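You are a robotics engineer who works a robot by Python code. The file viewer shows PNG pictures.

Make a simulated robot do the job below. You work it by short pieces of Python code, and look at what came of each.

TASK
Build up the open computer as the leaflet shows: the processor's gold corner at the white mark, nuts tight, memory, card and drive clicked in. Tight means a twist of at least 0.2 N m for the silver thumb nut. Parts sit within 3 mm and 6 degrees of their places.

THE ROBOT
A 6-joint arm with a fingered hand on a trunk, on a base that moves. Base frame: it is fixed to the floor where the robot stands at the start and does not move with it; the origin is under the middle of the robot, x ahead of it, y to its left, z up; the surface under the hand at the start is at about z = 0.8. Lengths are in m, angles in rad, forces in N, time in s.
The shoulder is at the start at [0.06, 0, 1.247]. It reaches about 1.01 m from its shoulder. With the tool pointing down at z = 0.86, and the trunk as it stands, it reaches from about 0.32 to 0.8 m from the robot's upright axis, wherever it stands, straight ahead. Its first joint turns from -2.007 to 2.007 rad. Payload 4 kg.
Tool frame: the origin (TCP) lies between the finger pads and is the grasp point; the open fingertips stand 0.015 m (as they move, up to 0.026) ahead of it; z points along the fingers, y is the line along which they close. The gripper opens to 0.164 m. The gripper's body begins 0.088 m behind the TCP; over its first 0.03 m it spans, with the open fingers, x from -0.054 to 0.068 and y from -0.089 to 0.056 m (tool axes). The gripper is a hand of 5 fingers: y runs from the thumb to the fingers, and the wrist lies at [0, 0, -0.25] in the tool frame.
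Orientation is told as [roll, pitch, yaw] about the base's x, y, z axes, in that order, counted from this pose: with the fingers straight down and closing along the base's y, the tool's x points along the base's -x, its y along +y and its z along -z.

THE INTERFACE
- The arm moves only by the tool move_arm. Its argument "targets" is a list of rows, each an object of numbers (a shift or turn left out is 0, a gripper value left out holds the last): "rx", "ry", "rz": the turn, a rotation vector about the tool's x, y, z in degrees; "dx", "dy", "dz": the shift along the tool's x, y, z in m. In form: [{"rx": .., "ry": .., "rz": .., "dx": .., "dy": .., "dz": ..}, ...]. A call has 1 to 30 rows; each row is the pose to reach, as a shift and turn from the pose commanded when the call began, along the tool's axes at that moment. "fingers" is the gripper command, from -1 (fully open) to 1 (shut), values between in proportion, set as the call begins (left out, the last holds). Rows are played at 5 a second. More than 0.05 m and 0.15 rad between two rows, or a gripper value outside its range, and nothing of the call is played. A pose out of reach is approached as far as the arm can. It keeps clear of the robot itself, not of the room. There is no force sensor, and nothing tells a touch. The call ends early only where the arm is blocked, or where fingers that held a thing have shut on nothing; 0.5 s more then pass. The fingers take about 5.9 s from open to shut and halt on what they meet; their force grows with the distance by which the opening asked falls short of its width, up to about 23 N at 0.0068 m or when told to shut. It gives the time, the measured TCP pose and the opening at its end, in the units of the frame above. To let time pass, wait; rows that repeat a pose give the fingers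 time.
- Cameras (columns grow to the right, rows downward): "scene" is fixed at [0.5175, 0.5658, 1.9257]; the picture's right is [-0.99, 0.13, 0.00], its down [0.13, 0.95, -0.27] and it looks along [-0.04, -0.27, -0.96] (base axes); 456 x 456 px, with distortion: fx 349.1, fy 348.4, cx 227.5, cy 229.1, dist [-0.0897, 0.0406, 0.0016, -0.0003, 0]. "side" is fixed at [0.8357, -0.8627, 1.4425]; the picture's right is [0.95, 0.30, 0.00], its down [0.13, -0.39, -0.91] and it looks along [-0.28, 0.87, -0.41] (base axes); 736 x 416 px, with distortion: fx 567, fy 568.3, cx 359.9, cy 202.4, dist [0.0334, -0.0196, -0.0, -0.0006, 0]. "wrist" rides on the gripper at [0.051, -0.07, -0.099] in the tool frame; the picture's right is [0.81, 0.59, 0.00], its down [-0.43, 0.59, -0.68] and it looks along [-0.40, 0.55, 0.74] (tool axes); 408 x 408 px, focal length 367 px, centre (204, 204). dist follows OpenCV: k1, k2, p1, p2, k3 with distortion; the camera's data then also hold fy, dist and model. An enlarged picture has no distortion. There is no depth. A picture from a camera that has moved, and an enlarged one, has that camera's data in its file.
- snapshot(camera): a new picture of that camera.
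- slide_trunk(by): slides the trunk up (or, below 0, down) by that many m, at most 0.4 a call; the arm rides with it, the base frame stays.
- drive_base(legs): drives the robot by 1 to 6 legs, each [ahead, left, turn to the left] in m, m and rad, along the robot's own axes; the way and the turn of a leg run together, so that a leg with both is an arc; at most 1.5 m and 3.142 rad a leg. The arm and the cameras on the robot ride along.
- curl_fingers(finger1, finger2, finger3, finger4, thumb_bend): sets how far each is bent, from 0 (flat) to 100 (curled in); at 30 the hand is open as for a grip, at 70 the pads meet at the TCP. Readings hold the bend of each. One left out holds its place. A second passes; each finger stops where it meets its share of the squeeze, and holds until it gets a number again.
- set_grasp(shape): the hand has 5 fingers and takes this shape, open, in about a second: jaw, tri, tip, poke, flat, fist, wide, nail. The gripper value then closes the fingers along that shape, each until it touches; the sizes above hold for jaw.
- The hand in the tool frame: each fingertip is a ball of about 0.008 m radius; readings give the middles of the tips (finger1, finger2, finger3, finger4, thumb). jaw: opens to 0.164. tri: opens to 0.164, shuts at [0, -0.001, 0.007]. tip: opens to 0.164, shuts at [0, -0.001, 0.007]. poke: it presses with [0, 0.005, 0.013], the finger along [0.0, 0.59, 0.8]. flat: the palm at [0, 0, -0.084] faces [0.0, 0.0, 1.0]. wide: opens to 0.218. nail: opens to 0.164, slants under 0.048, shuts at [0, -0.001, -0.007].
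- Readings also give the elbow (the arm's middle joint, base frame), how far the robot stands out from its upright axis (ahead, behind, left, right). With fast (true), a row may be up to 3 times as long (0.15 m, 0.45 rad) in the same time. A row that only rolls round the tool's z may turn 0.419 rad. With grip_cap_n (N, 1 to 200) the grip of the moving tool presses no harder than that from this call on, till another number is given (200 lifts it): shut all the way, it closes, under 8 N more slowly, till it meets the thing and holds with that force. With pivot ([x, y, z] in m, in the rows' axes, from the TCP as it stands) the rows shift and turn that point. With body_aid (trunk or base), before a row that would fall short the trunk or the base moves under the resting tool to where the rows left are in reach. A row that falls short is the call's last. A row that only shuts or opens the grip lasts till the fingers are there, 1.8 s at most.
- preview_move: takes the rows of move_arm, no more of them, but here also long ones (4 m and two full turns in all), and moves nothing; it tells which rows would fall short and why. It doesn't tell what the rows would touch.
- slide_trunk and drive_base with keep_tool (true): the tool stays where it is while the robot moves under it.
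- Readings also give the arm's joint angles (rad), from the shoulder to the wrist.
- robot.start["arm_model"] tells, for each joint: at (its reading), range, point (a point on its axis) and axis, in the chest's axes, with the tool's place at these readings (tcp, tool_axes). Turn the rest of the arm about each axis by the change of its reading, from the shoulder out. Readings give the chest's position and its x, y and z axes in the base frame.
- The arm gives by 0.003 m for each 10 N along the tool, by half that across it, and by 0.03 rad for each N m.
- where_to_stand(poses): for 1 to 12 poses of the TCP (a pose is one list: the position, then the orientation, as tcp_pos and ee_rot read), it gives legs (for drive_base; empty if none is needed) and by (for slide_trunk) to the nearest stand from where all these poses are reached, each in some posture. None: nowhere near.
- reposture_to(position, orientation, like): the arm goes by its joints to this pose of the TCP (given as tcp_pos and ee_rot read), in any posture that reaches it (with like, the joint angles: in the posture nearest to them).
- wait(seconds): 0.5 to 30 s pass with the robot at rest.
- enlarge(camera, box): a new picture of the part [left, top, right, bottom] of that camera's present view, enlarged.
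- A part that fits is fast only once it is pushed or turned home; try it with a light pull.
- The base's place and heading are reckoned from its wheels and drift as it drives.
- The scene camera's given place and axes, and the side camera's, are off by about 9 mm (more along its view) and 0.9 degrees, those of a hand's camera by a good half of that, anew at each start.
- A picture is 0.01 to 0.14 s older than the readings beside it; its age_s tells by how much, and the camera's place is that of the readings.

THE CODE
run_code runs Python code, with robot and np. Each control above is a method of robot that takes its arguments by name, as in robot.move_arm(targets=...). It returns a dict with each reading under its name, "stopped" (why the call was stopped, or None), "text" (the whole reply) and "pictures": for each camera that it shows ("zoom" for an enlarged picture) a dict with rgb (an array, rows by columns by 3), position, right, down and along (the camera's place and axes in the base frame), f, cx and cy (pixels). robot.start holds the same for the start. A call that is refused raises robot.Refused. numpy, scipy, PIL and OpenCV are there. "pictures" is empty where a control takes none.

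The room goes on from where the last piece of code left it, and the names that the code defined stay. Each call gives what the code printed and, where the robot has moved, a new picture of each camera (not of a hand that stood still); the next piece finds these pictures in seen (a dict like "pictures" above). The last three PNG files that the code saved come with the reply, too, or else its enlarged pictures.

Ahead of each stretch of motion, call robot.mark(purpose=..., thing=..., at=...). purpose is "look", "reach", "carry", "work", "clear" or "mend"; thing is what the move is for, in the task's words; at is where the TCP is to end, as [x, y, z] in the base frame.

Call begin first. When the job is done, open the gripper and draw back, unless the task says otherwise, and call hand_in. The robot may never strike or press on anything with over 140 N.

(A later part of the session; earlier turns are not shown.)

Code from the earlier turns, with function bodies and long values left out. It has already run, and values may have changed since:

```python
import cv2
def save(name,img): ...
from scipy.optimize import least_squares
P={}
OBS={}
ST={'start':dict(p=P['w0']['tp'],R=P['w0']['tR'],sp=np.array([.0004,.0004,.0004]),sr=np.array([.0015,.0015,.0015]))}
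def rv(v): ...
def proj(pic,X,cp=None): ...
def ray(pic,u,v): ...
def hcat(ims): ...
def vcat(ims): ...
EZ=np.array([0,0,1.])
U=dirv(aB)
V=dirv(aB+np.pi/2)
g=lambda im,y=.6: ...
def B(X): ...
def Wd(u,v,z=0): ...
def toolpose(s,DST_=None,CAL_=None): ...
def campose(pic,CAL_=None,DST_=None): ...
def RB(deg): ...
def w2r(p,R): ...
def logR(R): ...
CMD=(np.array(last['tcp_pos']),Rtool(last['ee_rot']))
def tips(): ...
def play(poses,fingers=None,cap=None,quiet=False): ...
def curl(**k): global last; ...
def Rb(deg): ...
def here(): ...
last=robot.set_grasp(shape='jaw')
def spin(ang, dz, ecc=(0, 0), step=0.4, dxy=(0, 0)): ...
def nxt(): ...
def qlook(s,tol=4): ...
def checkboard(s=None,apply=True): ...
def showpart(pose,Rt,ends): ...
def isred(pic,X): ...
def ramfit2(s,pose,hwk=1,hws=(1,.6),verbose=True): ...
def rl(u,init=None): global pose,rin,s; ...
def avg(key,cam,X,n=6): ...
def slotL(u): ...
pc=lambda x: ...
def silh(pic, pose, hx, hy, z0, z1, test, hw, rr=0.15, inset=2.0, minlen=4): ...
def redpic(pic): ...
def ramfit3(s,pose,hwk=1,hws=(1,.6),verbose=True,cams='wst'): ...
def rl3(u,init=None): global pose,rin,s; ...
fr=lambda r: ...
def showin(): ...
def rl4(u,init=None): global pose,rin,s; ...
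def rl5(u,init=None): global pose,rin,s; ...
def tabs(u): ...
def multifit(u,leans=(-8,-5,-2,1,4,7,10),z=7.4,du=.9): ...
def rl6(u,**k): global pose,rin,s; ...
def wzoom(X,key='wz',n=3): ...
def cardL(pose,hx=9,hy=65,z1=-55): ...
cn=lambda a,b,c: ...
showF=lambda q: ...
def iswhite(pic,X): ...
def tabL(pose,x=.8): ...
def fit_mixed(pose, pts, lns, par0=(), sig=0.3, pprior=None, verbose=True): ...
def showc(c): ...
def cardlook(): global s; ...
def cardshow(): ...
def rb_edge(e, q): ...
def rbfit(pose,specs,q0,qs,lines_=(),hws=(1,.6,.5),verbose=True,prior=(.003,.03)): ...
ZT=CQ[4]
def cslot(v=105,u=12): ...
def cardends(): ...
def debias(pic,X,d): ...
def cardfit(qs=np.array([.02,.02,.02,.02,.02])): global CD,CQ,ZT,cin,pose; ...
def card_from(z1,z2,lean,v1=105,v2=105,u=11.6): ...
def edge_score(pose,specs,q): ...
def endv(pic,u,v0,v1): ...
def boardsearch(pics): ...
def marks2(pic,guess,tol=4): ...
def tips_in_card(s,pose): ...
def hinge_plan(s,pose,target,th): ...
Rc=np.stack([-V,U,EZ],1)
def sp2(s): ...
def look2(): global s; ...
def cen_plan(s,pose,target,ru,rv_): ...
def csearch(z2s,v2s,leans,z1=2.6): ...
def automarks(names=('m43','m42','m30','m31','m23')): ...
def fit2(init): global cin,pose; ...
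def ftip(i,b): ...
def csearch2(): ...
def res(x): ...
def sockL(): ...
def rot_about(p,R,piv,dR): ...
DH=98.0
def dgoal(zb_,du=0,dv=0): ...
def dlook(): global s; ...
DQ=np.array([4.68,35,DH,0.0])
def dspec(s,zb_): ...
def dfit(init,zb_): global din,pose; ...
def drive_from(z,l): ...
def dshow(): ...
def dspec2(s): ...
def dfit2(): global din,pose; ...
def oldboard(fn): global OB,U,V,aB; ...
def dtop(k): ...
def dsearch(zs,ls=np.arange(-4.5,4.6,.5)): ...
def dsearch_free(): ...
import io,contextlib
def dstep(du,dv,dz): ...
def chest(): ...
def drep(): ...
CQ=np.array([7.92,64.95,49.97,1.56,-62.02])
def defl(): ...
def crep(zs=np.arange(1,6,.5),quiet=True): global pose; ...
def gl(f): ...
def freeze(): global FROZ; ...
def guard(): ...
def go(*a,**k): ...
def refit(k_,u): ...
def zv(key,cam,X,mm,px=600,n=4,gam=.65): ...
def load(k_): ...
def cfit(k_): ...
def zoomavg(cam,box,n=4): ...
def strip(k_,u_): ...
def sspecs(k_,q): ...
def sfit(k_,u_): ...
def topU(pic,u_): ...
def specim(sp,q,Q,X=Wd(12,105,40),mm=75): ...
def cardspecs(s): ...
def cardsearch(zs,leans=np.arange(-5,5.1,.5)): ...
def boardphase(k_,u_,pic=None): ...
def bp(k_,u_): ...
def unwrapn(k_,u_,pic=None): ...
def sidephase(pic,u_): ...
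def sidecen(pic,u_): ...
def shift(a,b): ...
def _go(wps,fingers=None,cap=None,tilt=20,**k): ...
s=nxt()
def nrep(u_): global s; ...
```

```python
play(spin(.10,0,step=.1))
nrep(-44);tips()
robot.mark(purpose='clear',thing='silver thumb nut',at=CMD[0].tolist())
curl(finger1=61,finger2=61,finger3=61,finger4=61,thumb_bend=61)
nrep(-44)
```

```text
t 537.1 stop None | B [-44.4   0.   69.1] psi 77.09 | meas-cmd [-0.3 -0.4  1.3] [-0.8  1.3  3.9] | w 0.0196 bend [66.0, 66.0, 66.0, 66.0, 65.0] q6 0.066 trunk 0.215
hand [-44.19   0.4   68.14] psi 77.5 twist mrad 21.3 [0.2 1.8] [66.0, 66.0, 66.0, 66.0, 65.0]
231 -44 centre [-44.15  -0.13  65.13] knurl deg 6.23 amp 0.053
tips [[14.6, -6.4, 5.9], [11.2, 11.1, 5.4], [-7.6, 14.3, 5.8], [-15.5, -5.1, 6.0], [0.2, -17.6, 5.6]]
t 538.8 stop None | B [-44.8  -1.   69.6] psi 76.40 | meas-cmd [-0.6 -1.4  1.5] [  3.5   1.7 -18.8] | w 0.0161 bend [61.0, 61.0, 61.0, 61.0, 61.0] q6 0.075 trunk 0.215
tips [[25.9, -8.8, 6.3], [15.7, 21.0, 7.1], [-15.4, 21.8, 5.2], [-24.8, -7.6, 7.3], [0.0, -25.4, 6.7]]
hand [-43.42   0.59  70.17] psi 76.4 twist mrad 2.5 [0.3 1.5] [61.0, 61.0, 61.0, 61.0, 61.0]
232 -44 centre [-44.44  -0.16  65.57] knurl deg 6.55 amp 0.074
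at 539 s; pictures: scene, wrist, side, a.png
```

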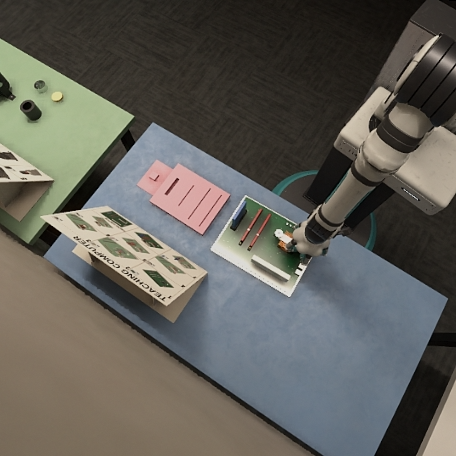

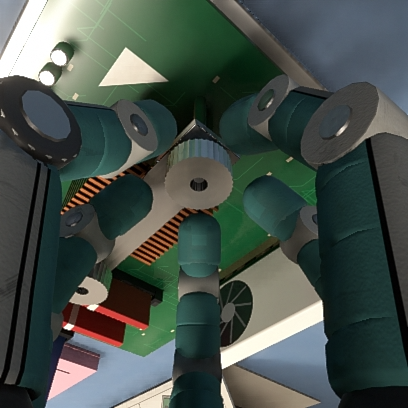

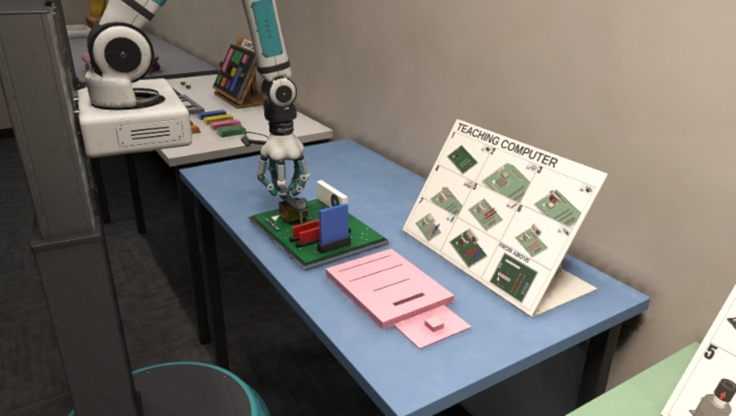

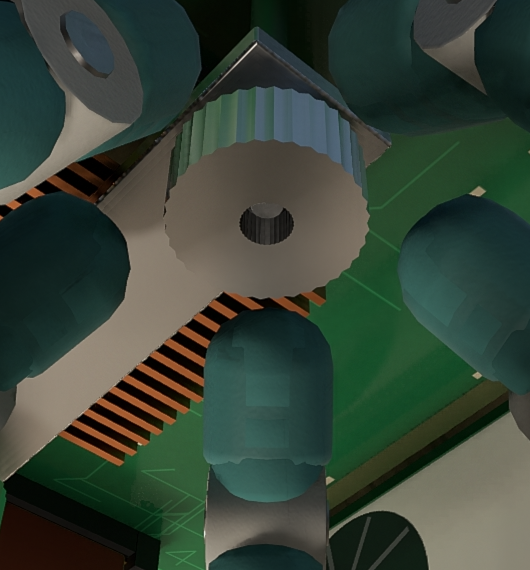

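```python
pa,Ra=here()
robot.mark(purpose='mend',thing='silver thumb nut',at=w2r(Wd(43.8,0,69.2),RB(100))[0].tolist())
go([(pa+EZ*.028,Ra,.012),(Wd(0,0,104),RB(90),.02),(Wd(43.8,0,98),RB(100),.016),(Wd(43.8,0,90),RB(100),.007)])
nrep(44)
```

```text
t 541.4 stop None | B [42.1 -0.  88.6] psi 100.01 | meas-cmd [-1.7 -0.1 -1.4] [-0.3  1.9  0.2] | w 0.0161 bend [61.0, 61.0, 61.0, 61.0, 61.0] q6 -0.56 trunk 0.215
hand [42.01  0.37 88.67] psi 99.9 twist mrad 1.4 [0.5 1.2] [61.0, 61.0, 61.0, 61.0, 61.0]
233 44 centre [43.68 -0.12 65.78] knurl deg 6.26 amp 0.068
at 541 s; pictures: scene, wrist, side, a.png
```

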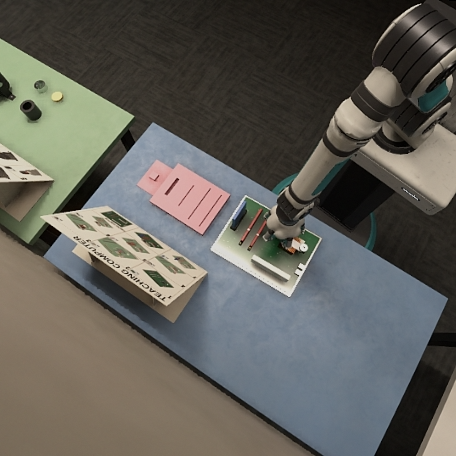

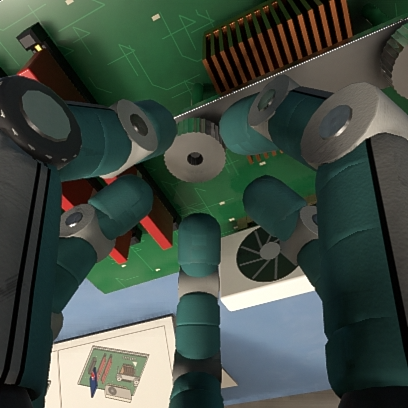

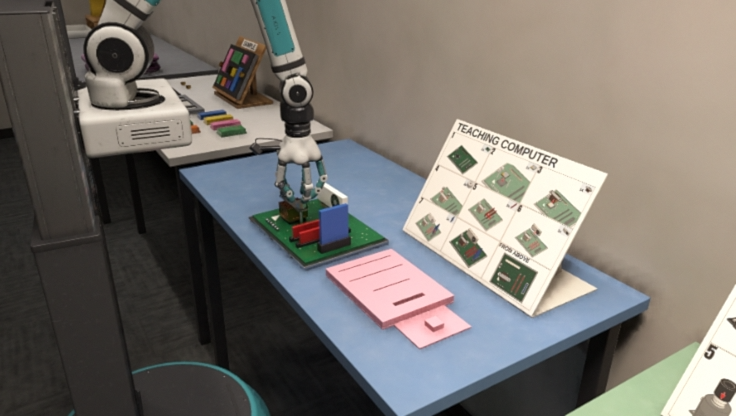

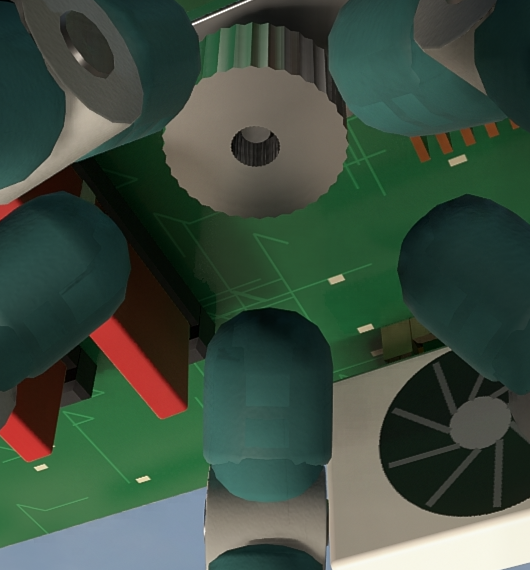

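```python
go([(Wd(43.7,0,80),RB(100),.007),(Wd(43.7,0,69.2),RB(100),.007)])
nrep(44)
hb=B(toolpose(s)[0]);assert np.hypot(hb[0]-43.8,hb[1])<1.6 and 68<hb[2]<70.3,hb
robot.mark(purpose='work',thing='silver thumb nut',at=CMD[0].tolist())
play([CMD],fingers=1)
play(spin(.25,0,step=.1))
nrep(44);tips()
```

```text
t 542.7 stop None | B [45.5 -2.7 68.8] psi 99.95 | meas-cmd [ 1.8 -2.7 -0.4] [ 1.3 -6.9 -0.8] | w 0.0161 bend [61.0, 61.0, 61.0, 61.0, 61.0] q6 -0.541 trunk 0.215
hand [45.3  -2.19 69.  ] psi 99.9 twist mrad 0.2 [0.6 1.2] [61.0, 61.0, 61.0, 61.0, 61.0]
234 44 centre [43.7  -0.3  65.78] knurl deg 6.30 amp 0.076
Traceback (most recent call last):
  File "code283", line 3, in <module>
    hb=B(toolpose(s)[0]);assert np.hypot(hb[0]-43.8,hb[1])<1.6 and 68<hb[2]<70.3,hb
                                ^^^^^^^^^^^^^^^^^^^^^^^^^^^^^^^^^^^^^^^^^^^^^^^^
AssertionError: [45.2976 -2.1867 68.9964]
at 543 s; pictures: scene, wrist, side, a.png
```

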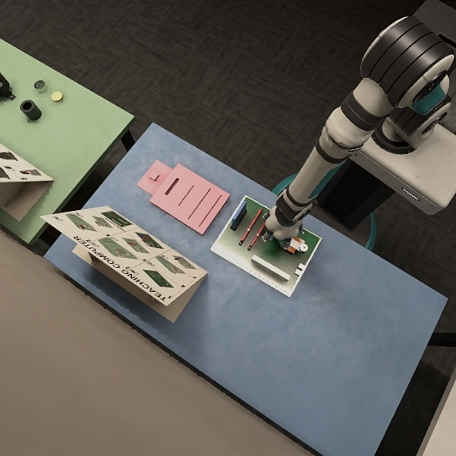

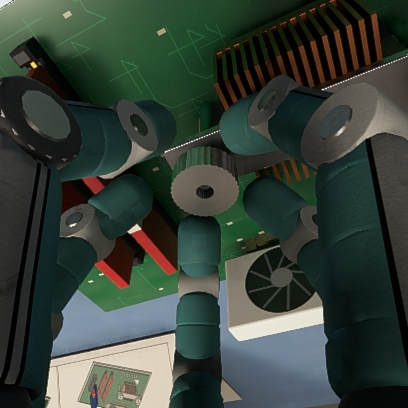

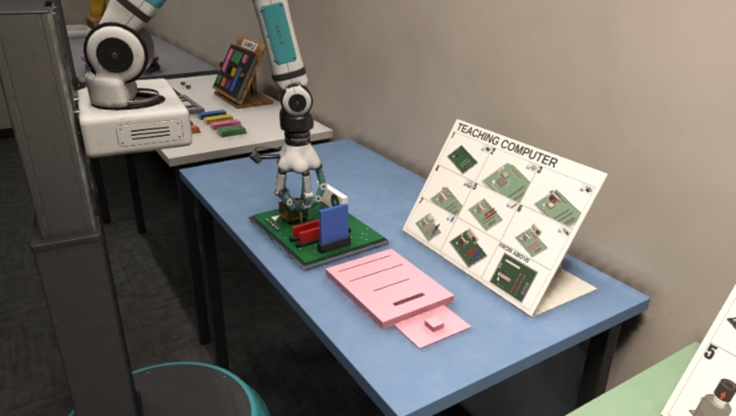

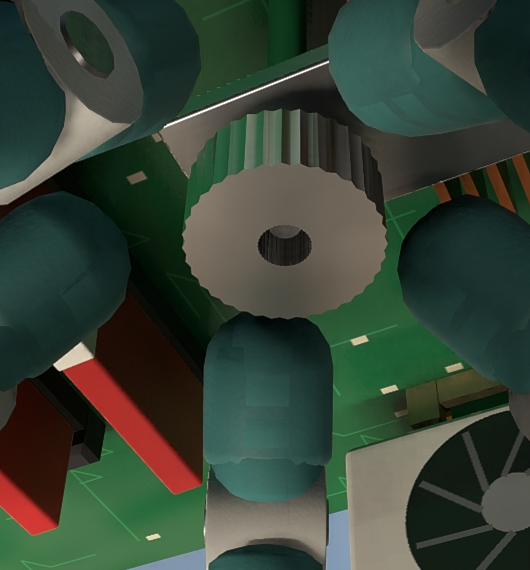

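```python
robot.mark(purpose='work',thing='silver thumb nut',at=w2r(Wd(44.1,-.5,69),RB(100))[0].tolist())
tg=w2r(Wd(44.1,-.5,69),RB(99.9));play([tg]*5,fingers=1)
nrep(44);tips()
```

```text
t 544.2 stop None | B [44.9  0.7 68.2] psi 99.84 | meas-cmd [ 0.8  1.2 -0.8] [-2.1  0.6 -1.1] | w 0.0196 bend [66.0, 65.0, 66.0, 66.0, 65.0] q6 -0.564 trunk 0.215
hand [44.97 -0.25 68.3 ] psi 99.9 twist mrad 0.7 [0.7 1.3] [66.0, 65.0, 66.0, 66.0, 65.0]
235 44 centre [43.93  0.2  65.  ] knurl deg 6.12 amp 0.069
tips [[16.5, -4.8, 5.7], [11.3, 14.8, 5.9], [-10.3, 12.7, 6.2], [-15.1, -6.5, 6.4], [-0.7, -15.5, 6.3]]
at 544 s; pictures: scene, wrist, side, a.png
```

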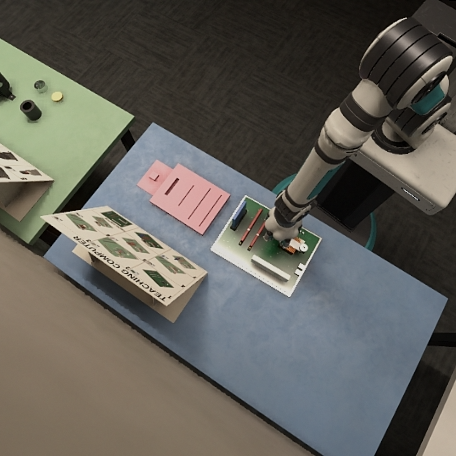

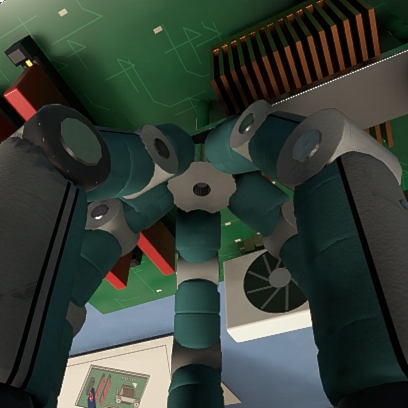

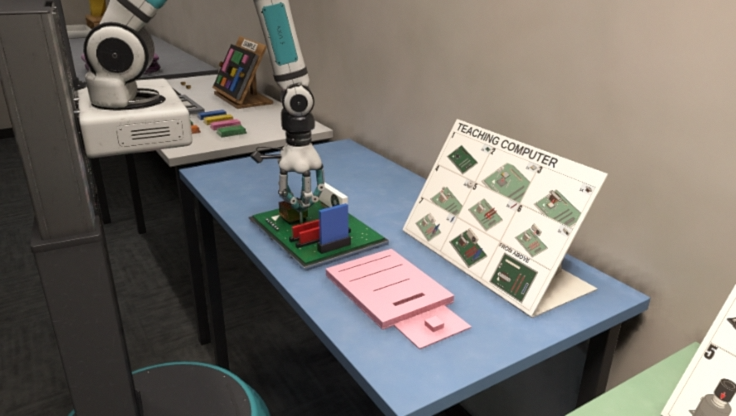

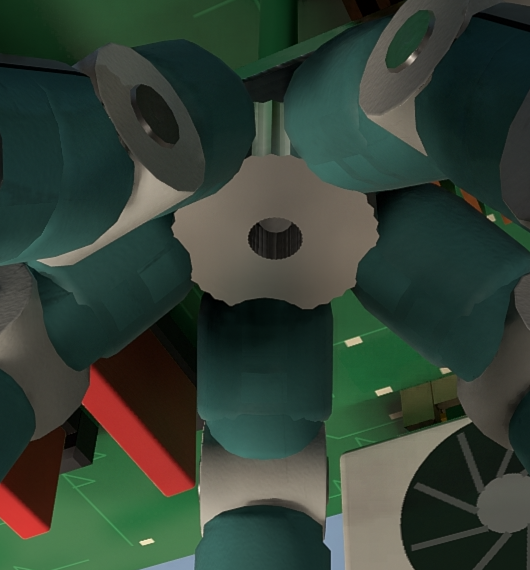

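```python
play(spin(.25,0,step=.1))
nrep(44);tips()
```

```text
t 545.5 stop None | B [45.2 -1.3 67.3] psi 85.98 | meas-cmd [ 0.3 -1.  -1. ] [2.5 7.3 6.5] | w 0.0197 bend [65.0, 65.0, 67.0, 68.0, 65.0] q6 -0.356 trunk 0.215
hand [45.95 -0.64 68.23] psi 86.0 twist mrad 7.3 [1.  1.1] [65.0, 65.0, 67.0, 68.0, 65.0]
236 44 centre [43.9   0.17 65.28] knurl deg 4.71 amp 0.066
tips [[17.4, -6.4, 5.4], [9.8, 14.7, 6.0], [-6.4, 14.9, 5.3], [-13.5, -3.2, 5.0], [-0.2, -15.7, 4.7]]
at 545 s; pictures: scene, wrist, side, a.png
```

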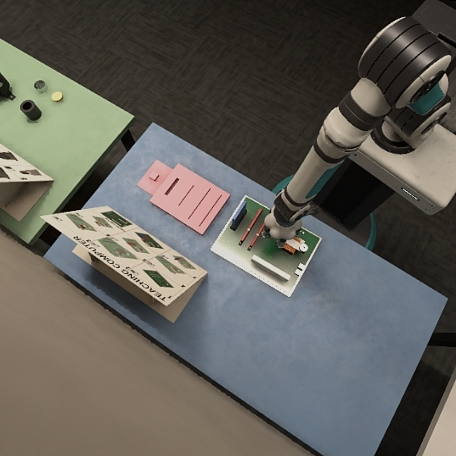

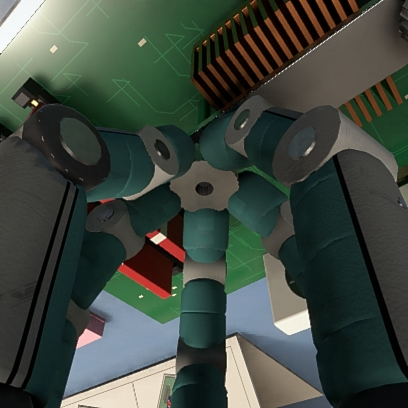

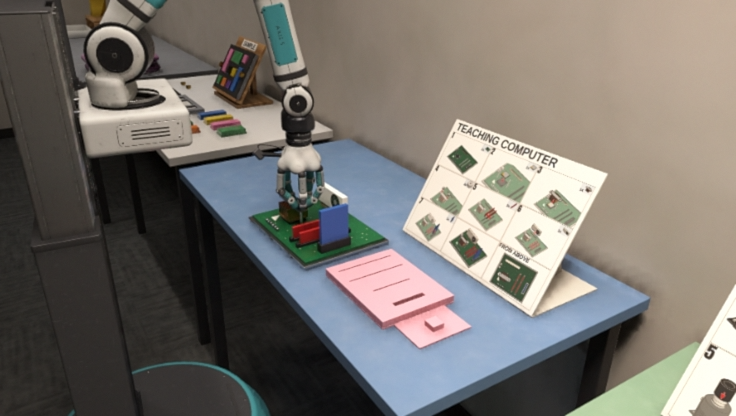

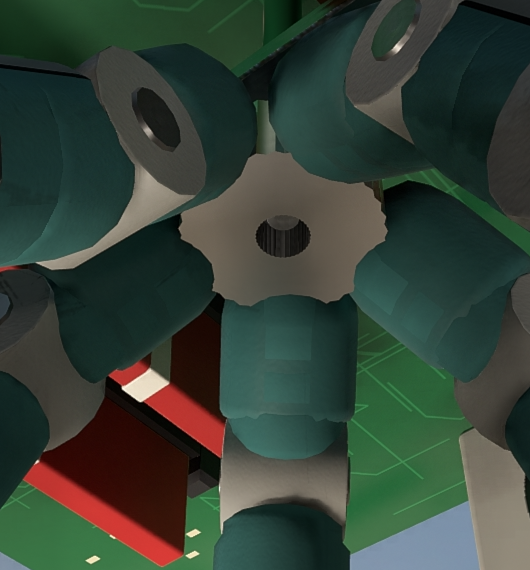

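```python
play(spin(.11,0,step=.1,dxy=(-1.4,.5)))
nrep(44);tips()
```

```text
t 546.4 stop None | B [44.7 -1.  67.2] psi 79.67 | meas-cmd [ 0.2 -0.9 -1. ] [ 1.6 -4.6 -0.2] | w 0.02 bend [65.0, 66.0, 67.0, 67.0, 65.0] q6 -0.223 trunk 0.215
hand [44.5   0.86 67.57] psi 80.0 twist mrad 13.3 [1.1 0.5] [65.0, 66.0, 67.0, 67.0, 65.0]
237 44 centre [42.69  1.23 65.07] knurl deg 6.12 amp 0.04
tips [[17.4, -6.4, 5.4], [8.9, 15.7, 5.8], [-7.7, 13.6, 5.4], [-13.8, -4.2, 6.9], [0.2, -15.9, 6.5]]
at 546 s; pictures: scene, wrist, side, a.png
```

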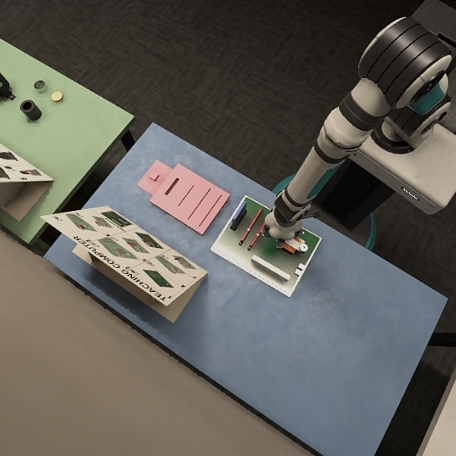

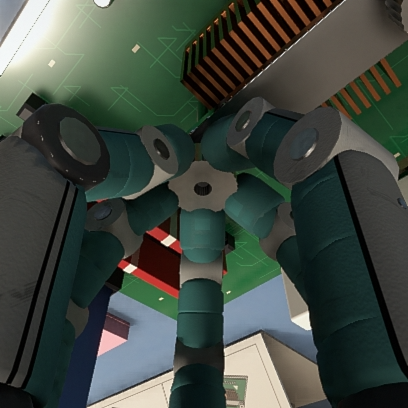

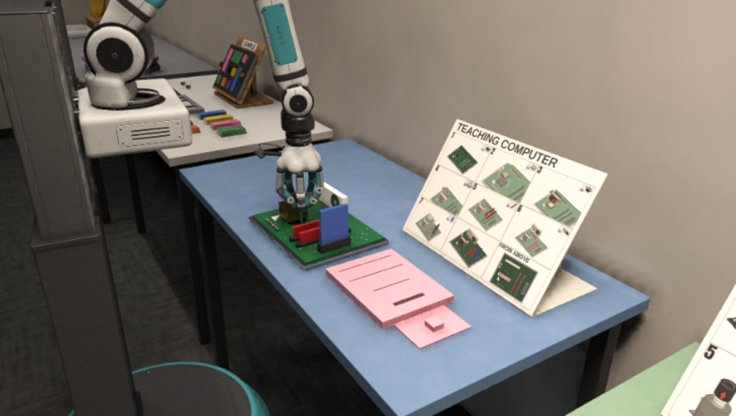

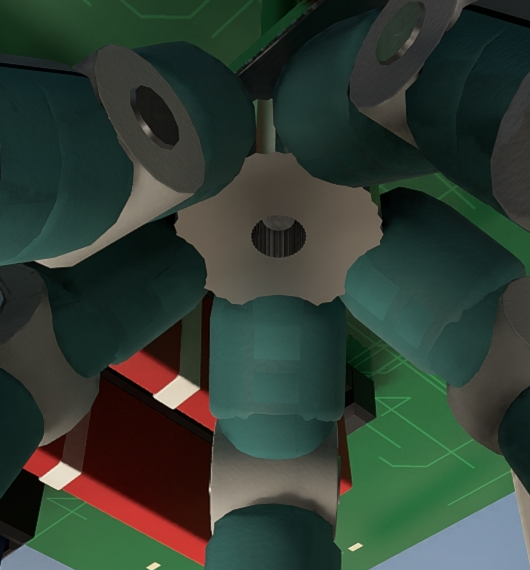

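```python
robot.mark(purpose='clear',thing='silver thumb nut',at=CMD[0].tolist())
curl(finger1=60,finger2=60,finger3=60,finger4=60,thumb_bend=60)
nrep(44);checkboard(apply=False);print({k_:sum('w'+k_ in OBS[n] for n in OBS) for k_ in map(str,range(233,239))})
try: boardphase(s,-44)
except Exception as ex: print(ex)
save('a.png',P['w'+s]['rgb'][330:900,330:860])
```

```text
t 547.6 stop None | B [42.8  0.9 70.2] psi 79.33 | meas-cmd [-1.7  0.   2.6] [  3.8   2.  -12.1] | w 0.0184 bend [60.0, 60.0, 60.0, 60.0, 60.0] q6 -0.215 trunk 0.215
tips [[26.7, -8.9, 5.9], [15.8, 22.9, 6.7], [-15.8, 22.5, 6.3], [-28.2, -9.5, 5.7], [0.2, -28.3, 5.8]]
hand [43.47  1.04 69.28] psi 79.5 twist mrad 4.1 [0.5 1.2] [60.0, 60.0, 60.0, 60.0, 60.0]
238 44 centre [43.62 -0.06 65.7 ] knurl deg 6.28 amp 0.076
['tb', 'sb'] 35 shift U,V mm, turn mrad [-0.   -0.04  0.32] inl 1.0
board since start [-2.38 -8.78] 1.85
{'233': 6, '234': 7, '235': 4, '236': 2, '237': 2, '238': 5}
matmul: Input operand 1 has a mismatch in its core dimension 0, with gufunc signature (n?,k),(k,m?)->(n?,m?) (size 3 is different from 0)
at 548 s; pictures: scene, wrist, side, a.png
```

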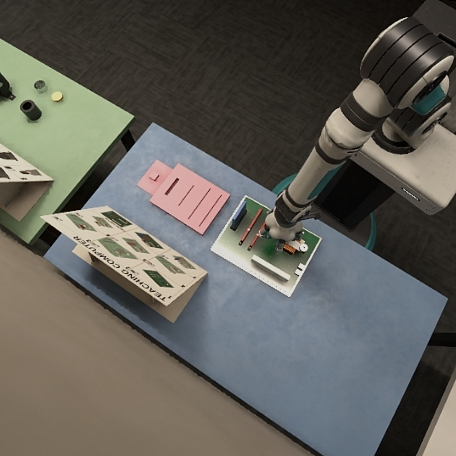

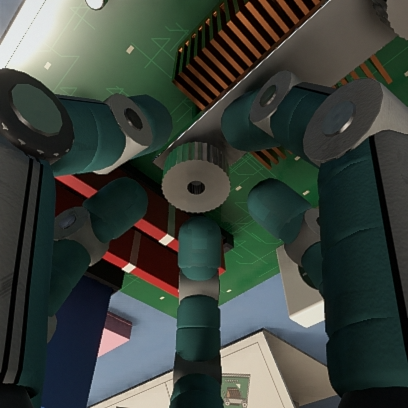

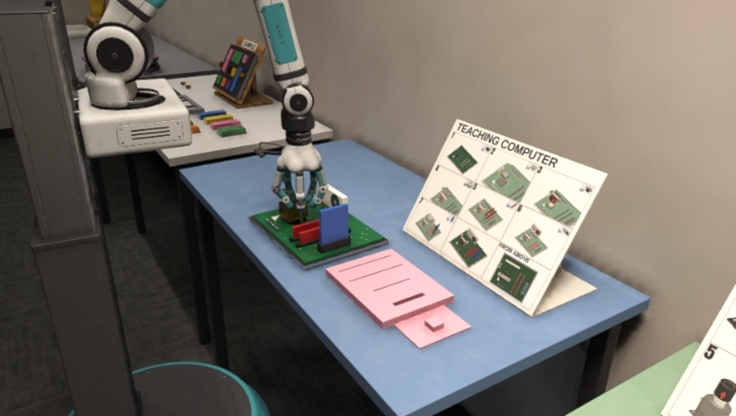

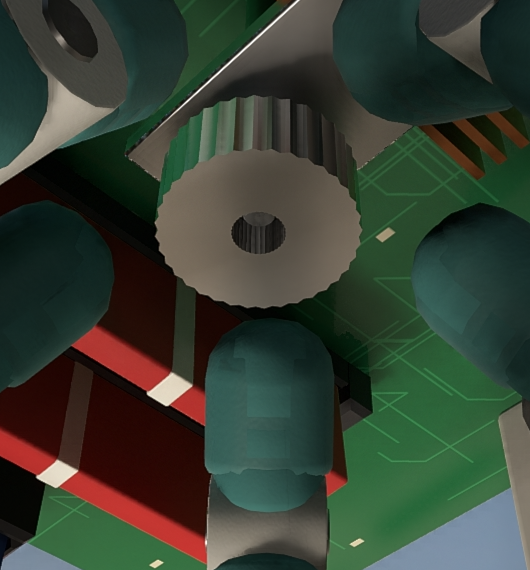

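```python
def relrot(k0,k1):
    a_,b_=[cv2.GaussianBlur(cv2.cvtColor(P['w'+k]['rgb'],cv2.COLOR_RGB2GRAY),(0,0),1.2) for k in(k0,k1)]
    b_=np.clip(b_*(np.median(a_)/np.median(b_)),0,255).astype(np.uint8)
    rgb=P['w'+k0]['rgb'].astype(int);rg1=P['w'+k1]['rgb'].astype(int)
    pts=cv2.goodFeaturesToTrack(a_,900,.004,9);nx,st_,_=cv2.calcOpticalFlowPyrLK(a_,b_,pts,None,winSize=(21,21),maxLevel=3);bk,_,_=cv2.calcOpticalFlowPyrLK(b_,a_,nx,None,winSize=(21,21),maxLevel=3)
    ok=(np.linalg.norm(bk-pts,axis=2)[:,0]<.3)&(st_[:,0]>0);pts,nx=pts[ok,0],nx[ok,0];Xs=[];uv=[];kind=[]
    for p_,n_ in zip(pts,nx):
        w0=rgb[max(int(p_[1])-12,0):int(p_[1])+12,max(int(p_[0])-12,0):int(p_[0])+12].reshape(-1,3);w1=rg1[max(int(n_[1])-12,0):int(n_[1])+12,max(int(n_[0])-12,0):int(n_[0])+12].reshape(-1,3);w_=np.vstack([w0,w1]);o,d=ray('w'+k0,*(p_+.5))
        if np.mean((w_[:,1]>w_[:,2]+8)&(w_[:,1]>w_[:,0]+8))>.9: Xs.append(o+d*((Wd(0,0,0)[2]-o[2])/d[2]));uv.append(n_+.5);kind.append(0)
        elif p_[1]>980 and np.mean(w_[:,0]>w_[:,2]+3)>.97 and w_.mean()>110: Xs.append(o+d*.37);uv.append(n_+.5);kind.append(1)
    Xs,uv=np.array(Xs),np.array(uv);o,Rc_=campose('w'+k0);T=toolpose(k0)[0]
    z_=least_squares(lambda x:(proj('w'+k1,Xs,(T+x[:3]+rv(x[3:])@(o-T),rv(x[3:])@Rc_))-uv).ravel(),np.zeros(6),x_scale=.001,loss='cauchy',f_scale=.5)
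    print(k0,k1,np.bincount(kind),'shift',np.round(np.stack([U,V,EZ])@z_.x[:3]*1000,2),'rot mrad',np.round(np.stack([U,V,EZ])@z_.x[3:]*1000,1),'-> %.2f N m'%(-z_.x[5]/.03),'med res %.2f'%np.median(abs(z_.fun)))
relrot('231','232');relrot('237','238')
```

```text
231 232 [17  2] shift [0.66 0.26 2.3 ] rot mrad [  2.5   1.5 -19.7] -> 0.66 N m med res 0.19
237 238 [10 22] shift [-2.02  1.72  1.15] rot mrad [  0.3  -0.6 -19.4] -> 0.65 N m med res 0.28
at 548 s; pictures: none, as the robot has not moved
```

```python
pa,Ra=here();pe=Wd(-45,20,215)
robot.mark(purpose='clear',thing='silver thumb nut',at=w2r(pe,Ra)[0].tolist())
go([(pa+EZ*.036,Ra,.012)])
go([(Wd(32,3,145),Ra,.02),(pe,Ra,.014)],fingers=-1)
s=nxt();qlook(s);tips();checkboard(apply=False);boardphase(s,44);boardphase(s,-44)
avg('tB','scene',Wd(118,10,20),4)
r_=topU('tB',102.3)+topU('tB',134.9);print('stick tops off centre',np.round(np.array(r_[:2])-r_[2],2),np.round(np.array(r_[3:5])-r_[5],2))
avg('sD','side',Wd(182,10,55),4);avg('tD','scene',Wd(182,10,55),4)
sp=[('sD',(-1,-1,(-74,-40)),3),('sD',(-1,-1,(-38,-4)),3),('sD',(1,1,(-74,-40)),3),('sD',(1,1,(-38,-4)),3),('sD',(-1,(-30,30),1),3),('sD',((-4,4),1,1),3),('tD',(1,1,(-60,-10)),3),('tD',(1,(-30,33),1),3),('tD',((-4,4),-1,1),3)]
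q_,_=rbfit(drive_from(3.5,0),sp,DQ,np.array([.05,.03,.02,.001]),verbose=False);print('drive');showpart(q_,Rb(0),[(0,-35,-DH),(0,35,-DH)])
avg('sC','side',Wd(12,105,35),4);avg('tC','scene',Wd(12,105,35),4);debias('sC',Wd(12,105,10),EZ*.0005-V*.0001);debias('tC',Wd(12,105,10),(-.2*U+.2*V)*.001)
sp=[('sC',(1,(-61,-25),-1),4),('sC',(1,(-22,0),-1),4),('sC',(-1,1,(-16,-4)),4),('sC',(-1,(0,61),1),4),('sC',(-1,(-61,0),1),4),('sC',((-5.5,5.5),-1,1),4),('sC',(1,-1,(-45,-3)),4),('tC',((-5.5,5.5),1,1),3),('tC',((-5.5,5.5),-1,1),3),('tC',(1,(-60,20),1),3),('tC',(-1,(-60,60),-1),3)]
q_,_=rbfit(card_from(2.1,2.1,0),sp,CQ,np.full(5,.005),verbose=False);print('card');showpart(q_,Rc,[(0,-43,ZT),(0,43,ZT)])
save('a.png',hcat([cv2.resize(g(P['sb']['rgb'],.75),None,fx=1.5,fy=1.5,interpolation=cv2.INTER_CUBIC),cv2.resize(g(P['tb']['rgb'],.85),None,fx=1.3,fy=1.3,interpolation=cv2.INTER_CUBIC)]))
st0=robot.start['pictures']
save('b.png',vcat([hcat([st0['side']['rgb'],st0['scene']['rgb']]),hcat([robot.snapshot(camera=c_)['pictures'][c_]['rgb'] for c_ in('side','scene')])]))
```

```text
t 549.2 stop None | B [ 42.5  -0.1 104.6] psi 79.44 | meas-cmd [-1.  -1.1 -0.7] [ 2.8 -0.2 -1. ] | w 0.0184 bend [60.0, 60.0, 60.0, 60.0, 60.0] q6 -0.209 trunk 0.215
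t 552.1 stop None | B [-47.1  19.7 215.1] psi 79.33 | meas-cmd [-2.1 -0.3  0.1] [ 2.5 -2.1 -3. ] | w 0.164 bend [30.0, 30.0, 30.0, 30.0, 30.0] q6 0.058 trunk 0.215
239 true B [-45.95  20.06 215.29] psi 79.48 tilt [-0.1 -0. ] | true-TC [ 0.43 -0.19  2.39] [0.1 1.2 3.9]
tips [[86.0, -27.6, 7.5], [53.2, 72.8, 7.4], [-52.3, 72.6, 6.8], [-86.2, -27.7, 7.3], [0.3, -89.5, 7.8]]
['tb', 'sb'] 42 shift U,V mm, turn mrad [-0.   -0.04  0.3 ] inl 0.99
board since start [-2.38 -8.78] 1.85
239 44 centre [42.88 -0.15 66.76] knurl deg 6.33 amp 0.069
239 -44 centre [-44.34   0.05  65.43] knurl deg 6.64 amp 0.068
stick tops off centre [-1.8  -1.75] [-1.  -1.1]
drive
top B [182.15   9.93 101.74] rot U,V,Z deg [-0.16 -0.02  0.17] ends [[182.29, -25.34, 3.84], [182.08, 44.66, 3.65]]
card
top B [ 12.01 105.45  64.  ] rot U,V,Z deg [-0.46  0.03 -0.07] ends [[-31.02, 105.01, 2.0], [54.98, 104.9, 1.96]]
at 552 s; pictures: scene, wrist, side, a.png, b.png
```

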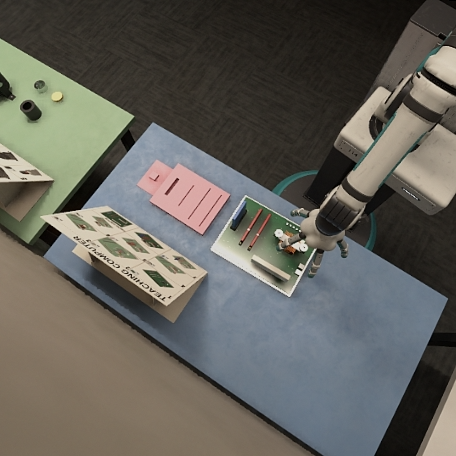

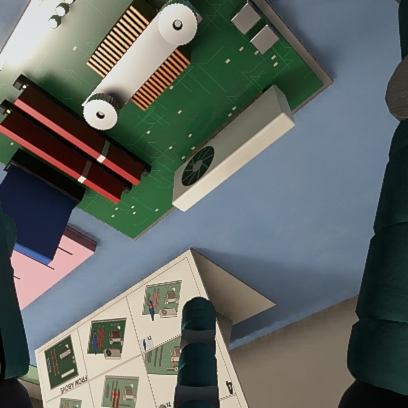

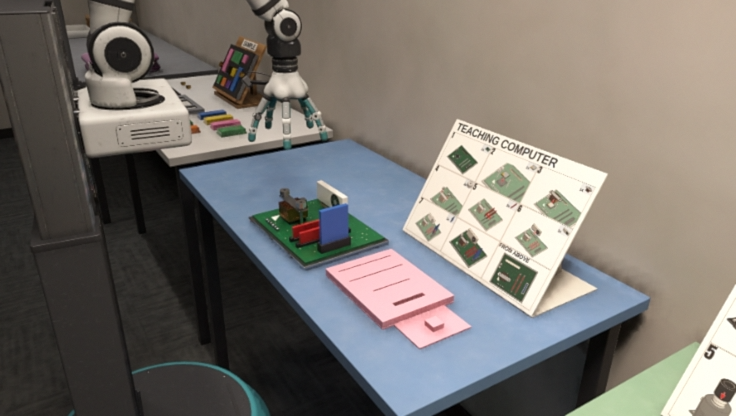

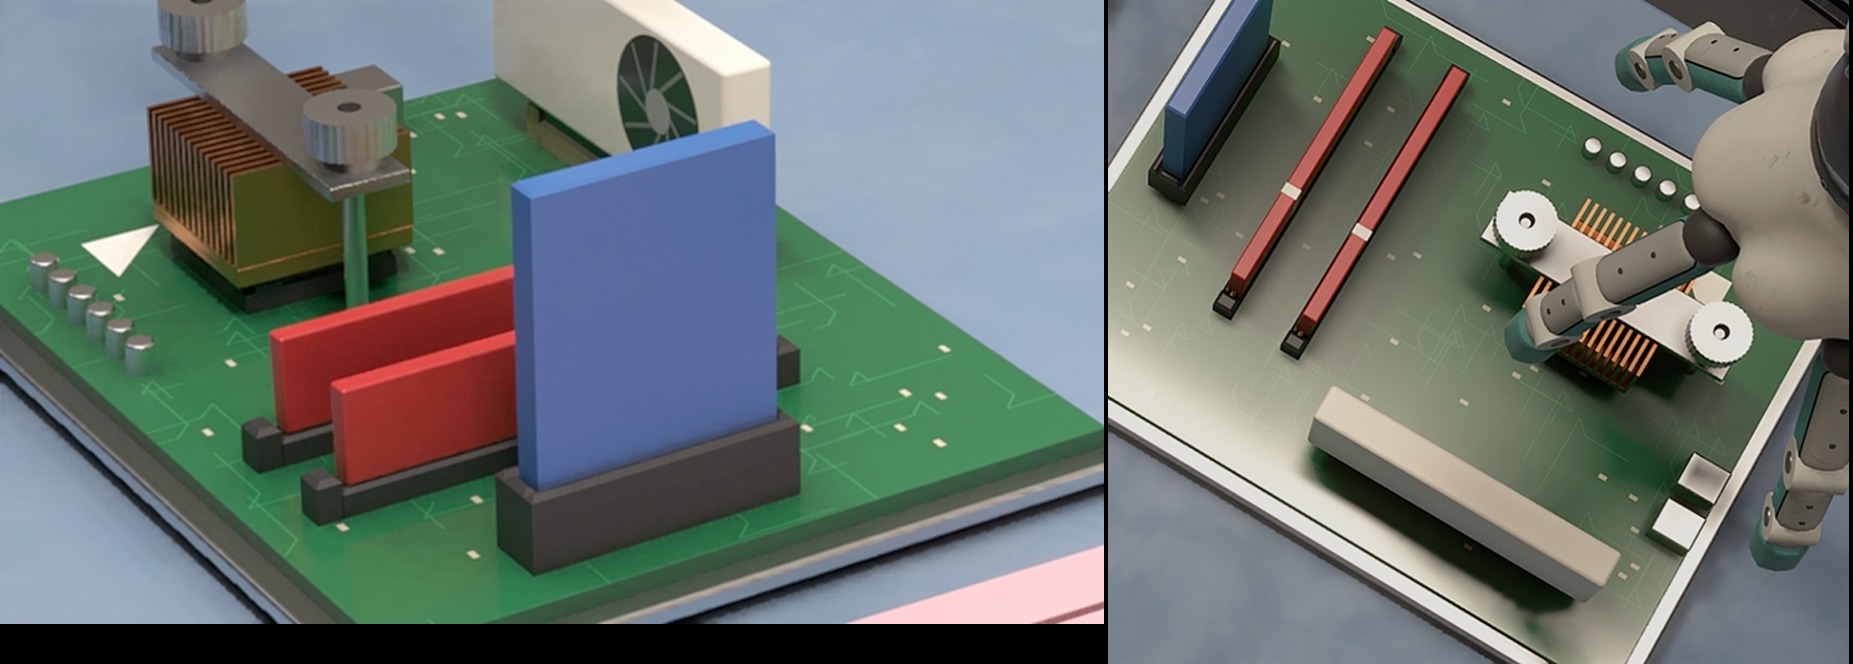

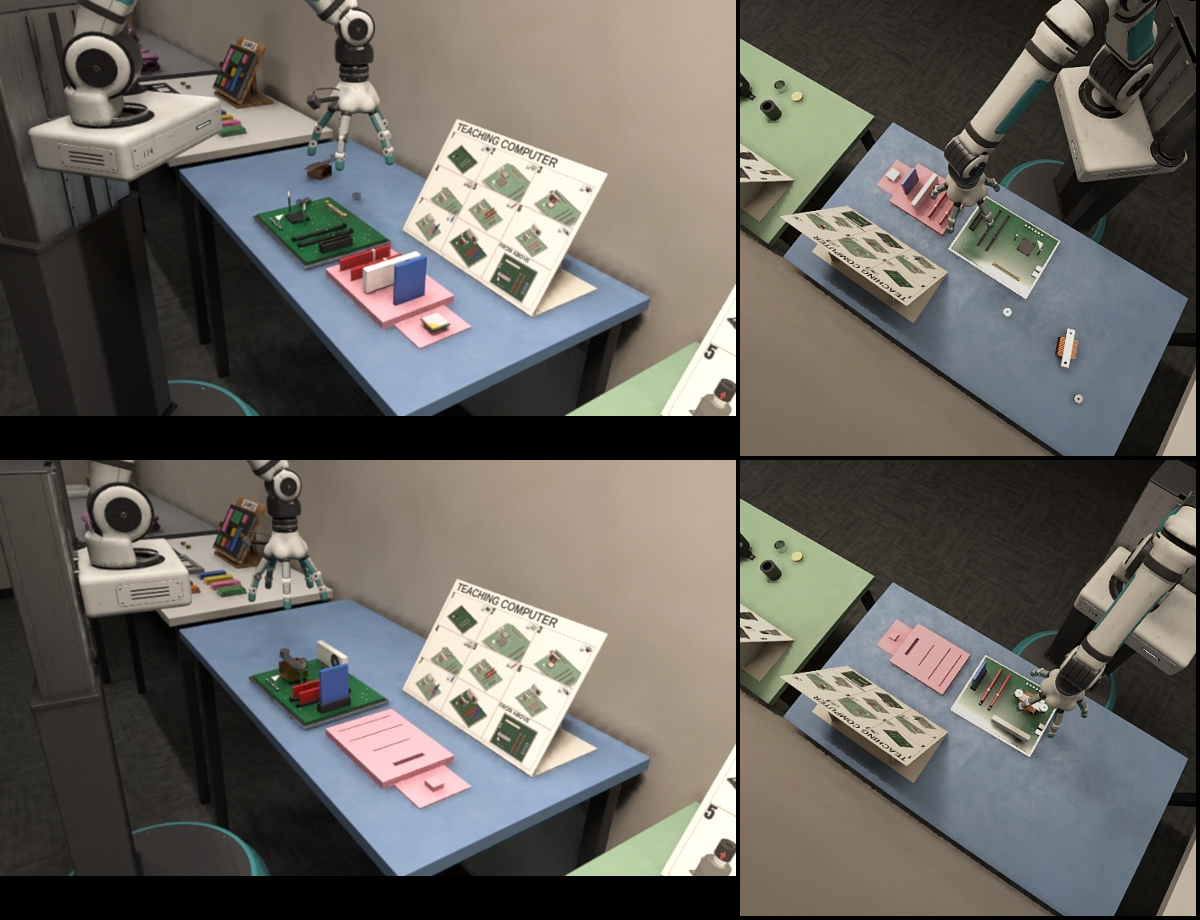

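Request:
hand_in()

```text
Handed in.
```

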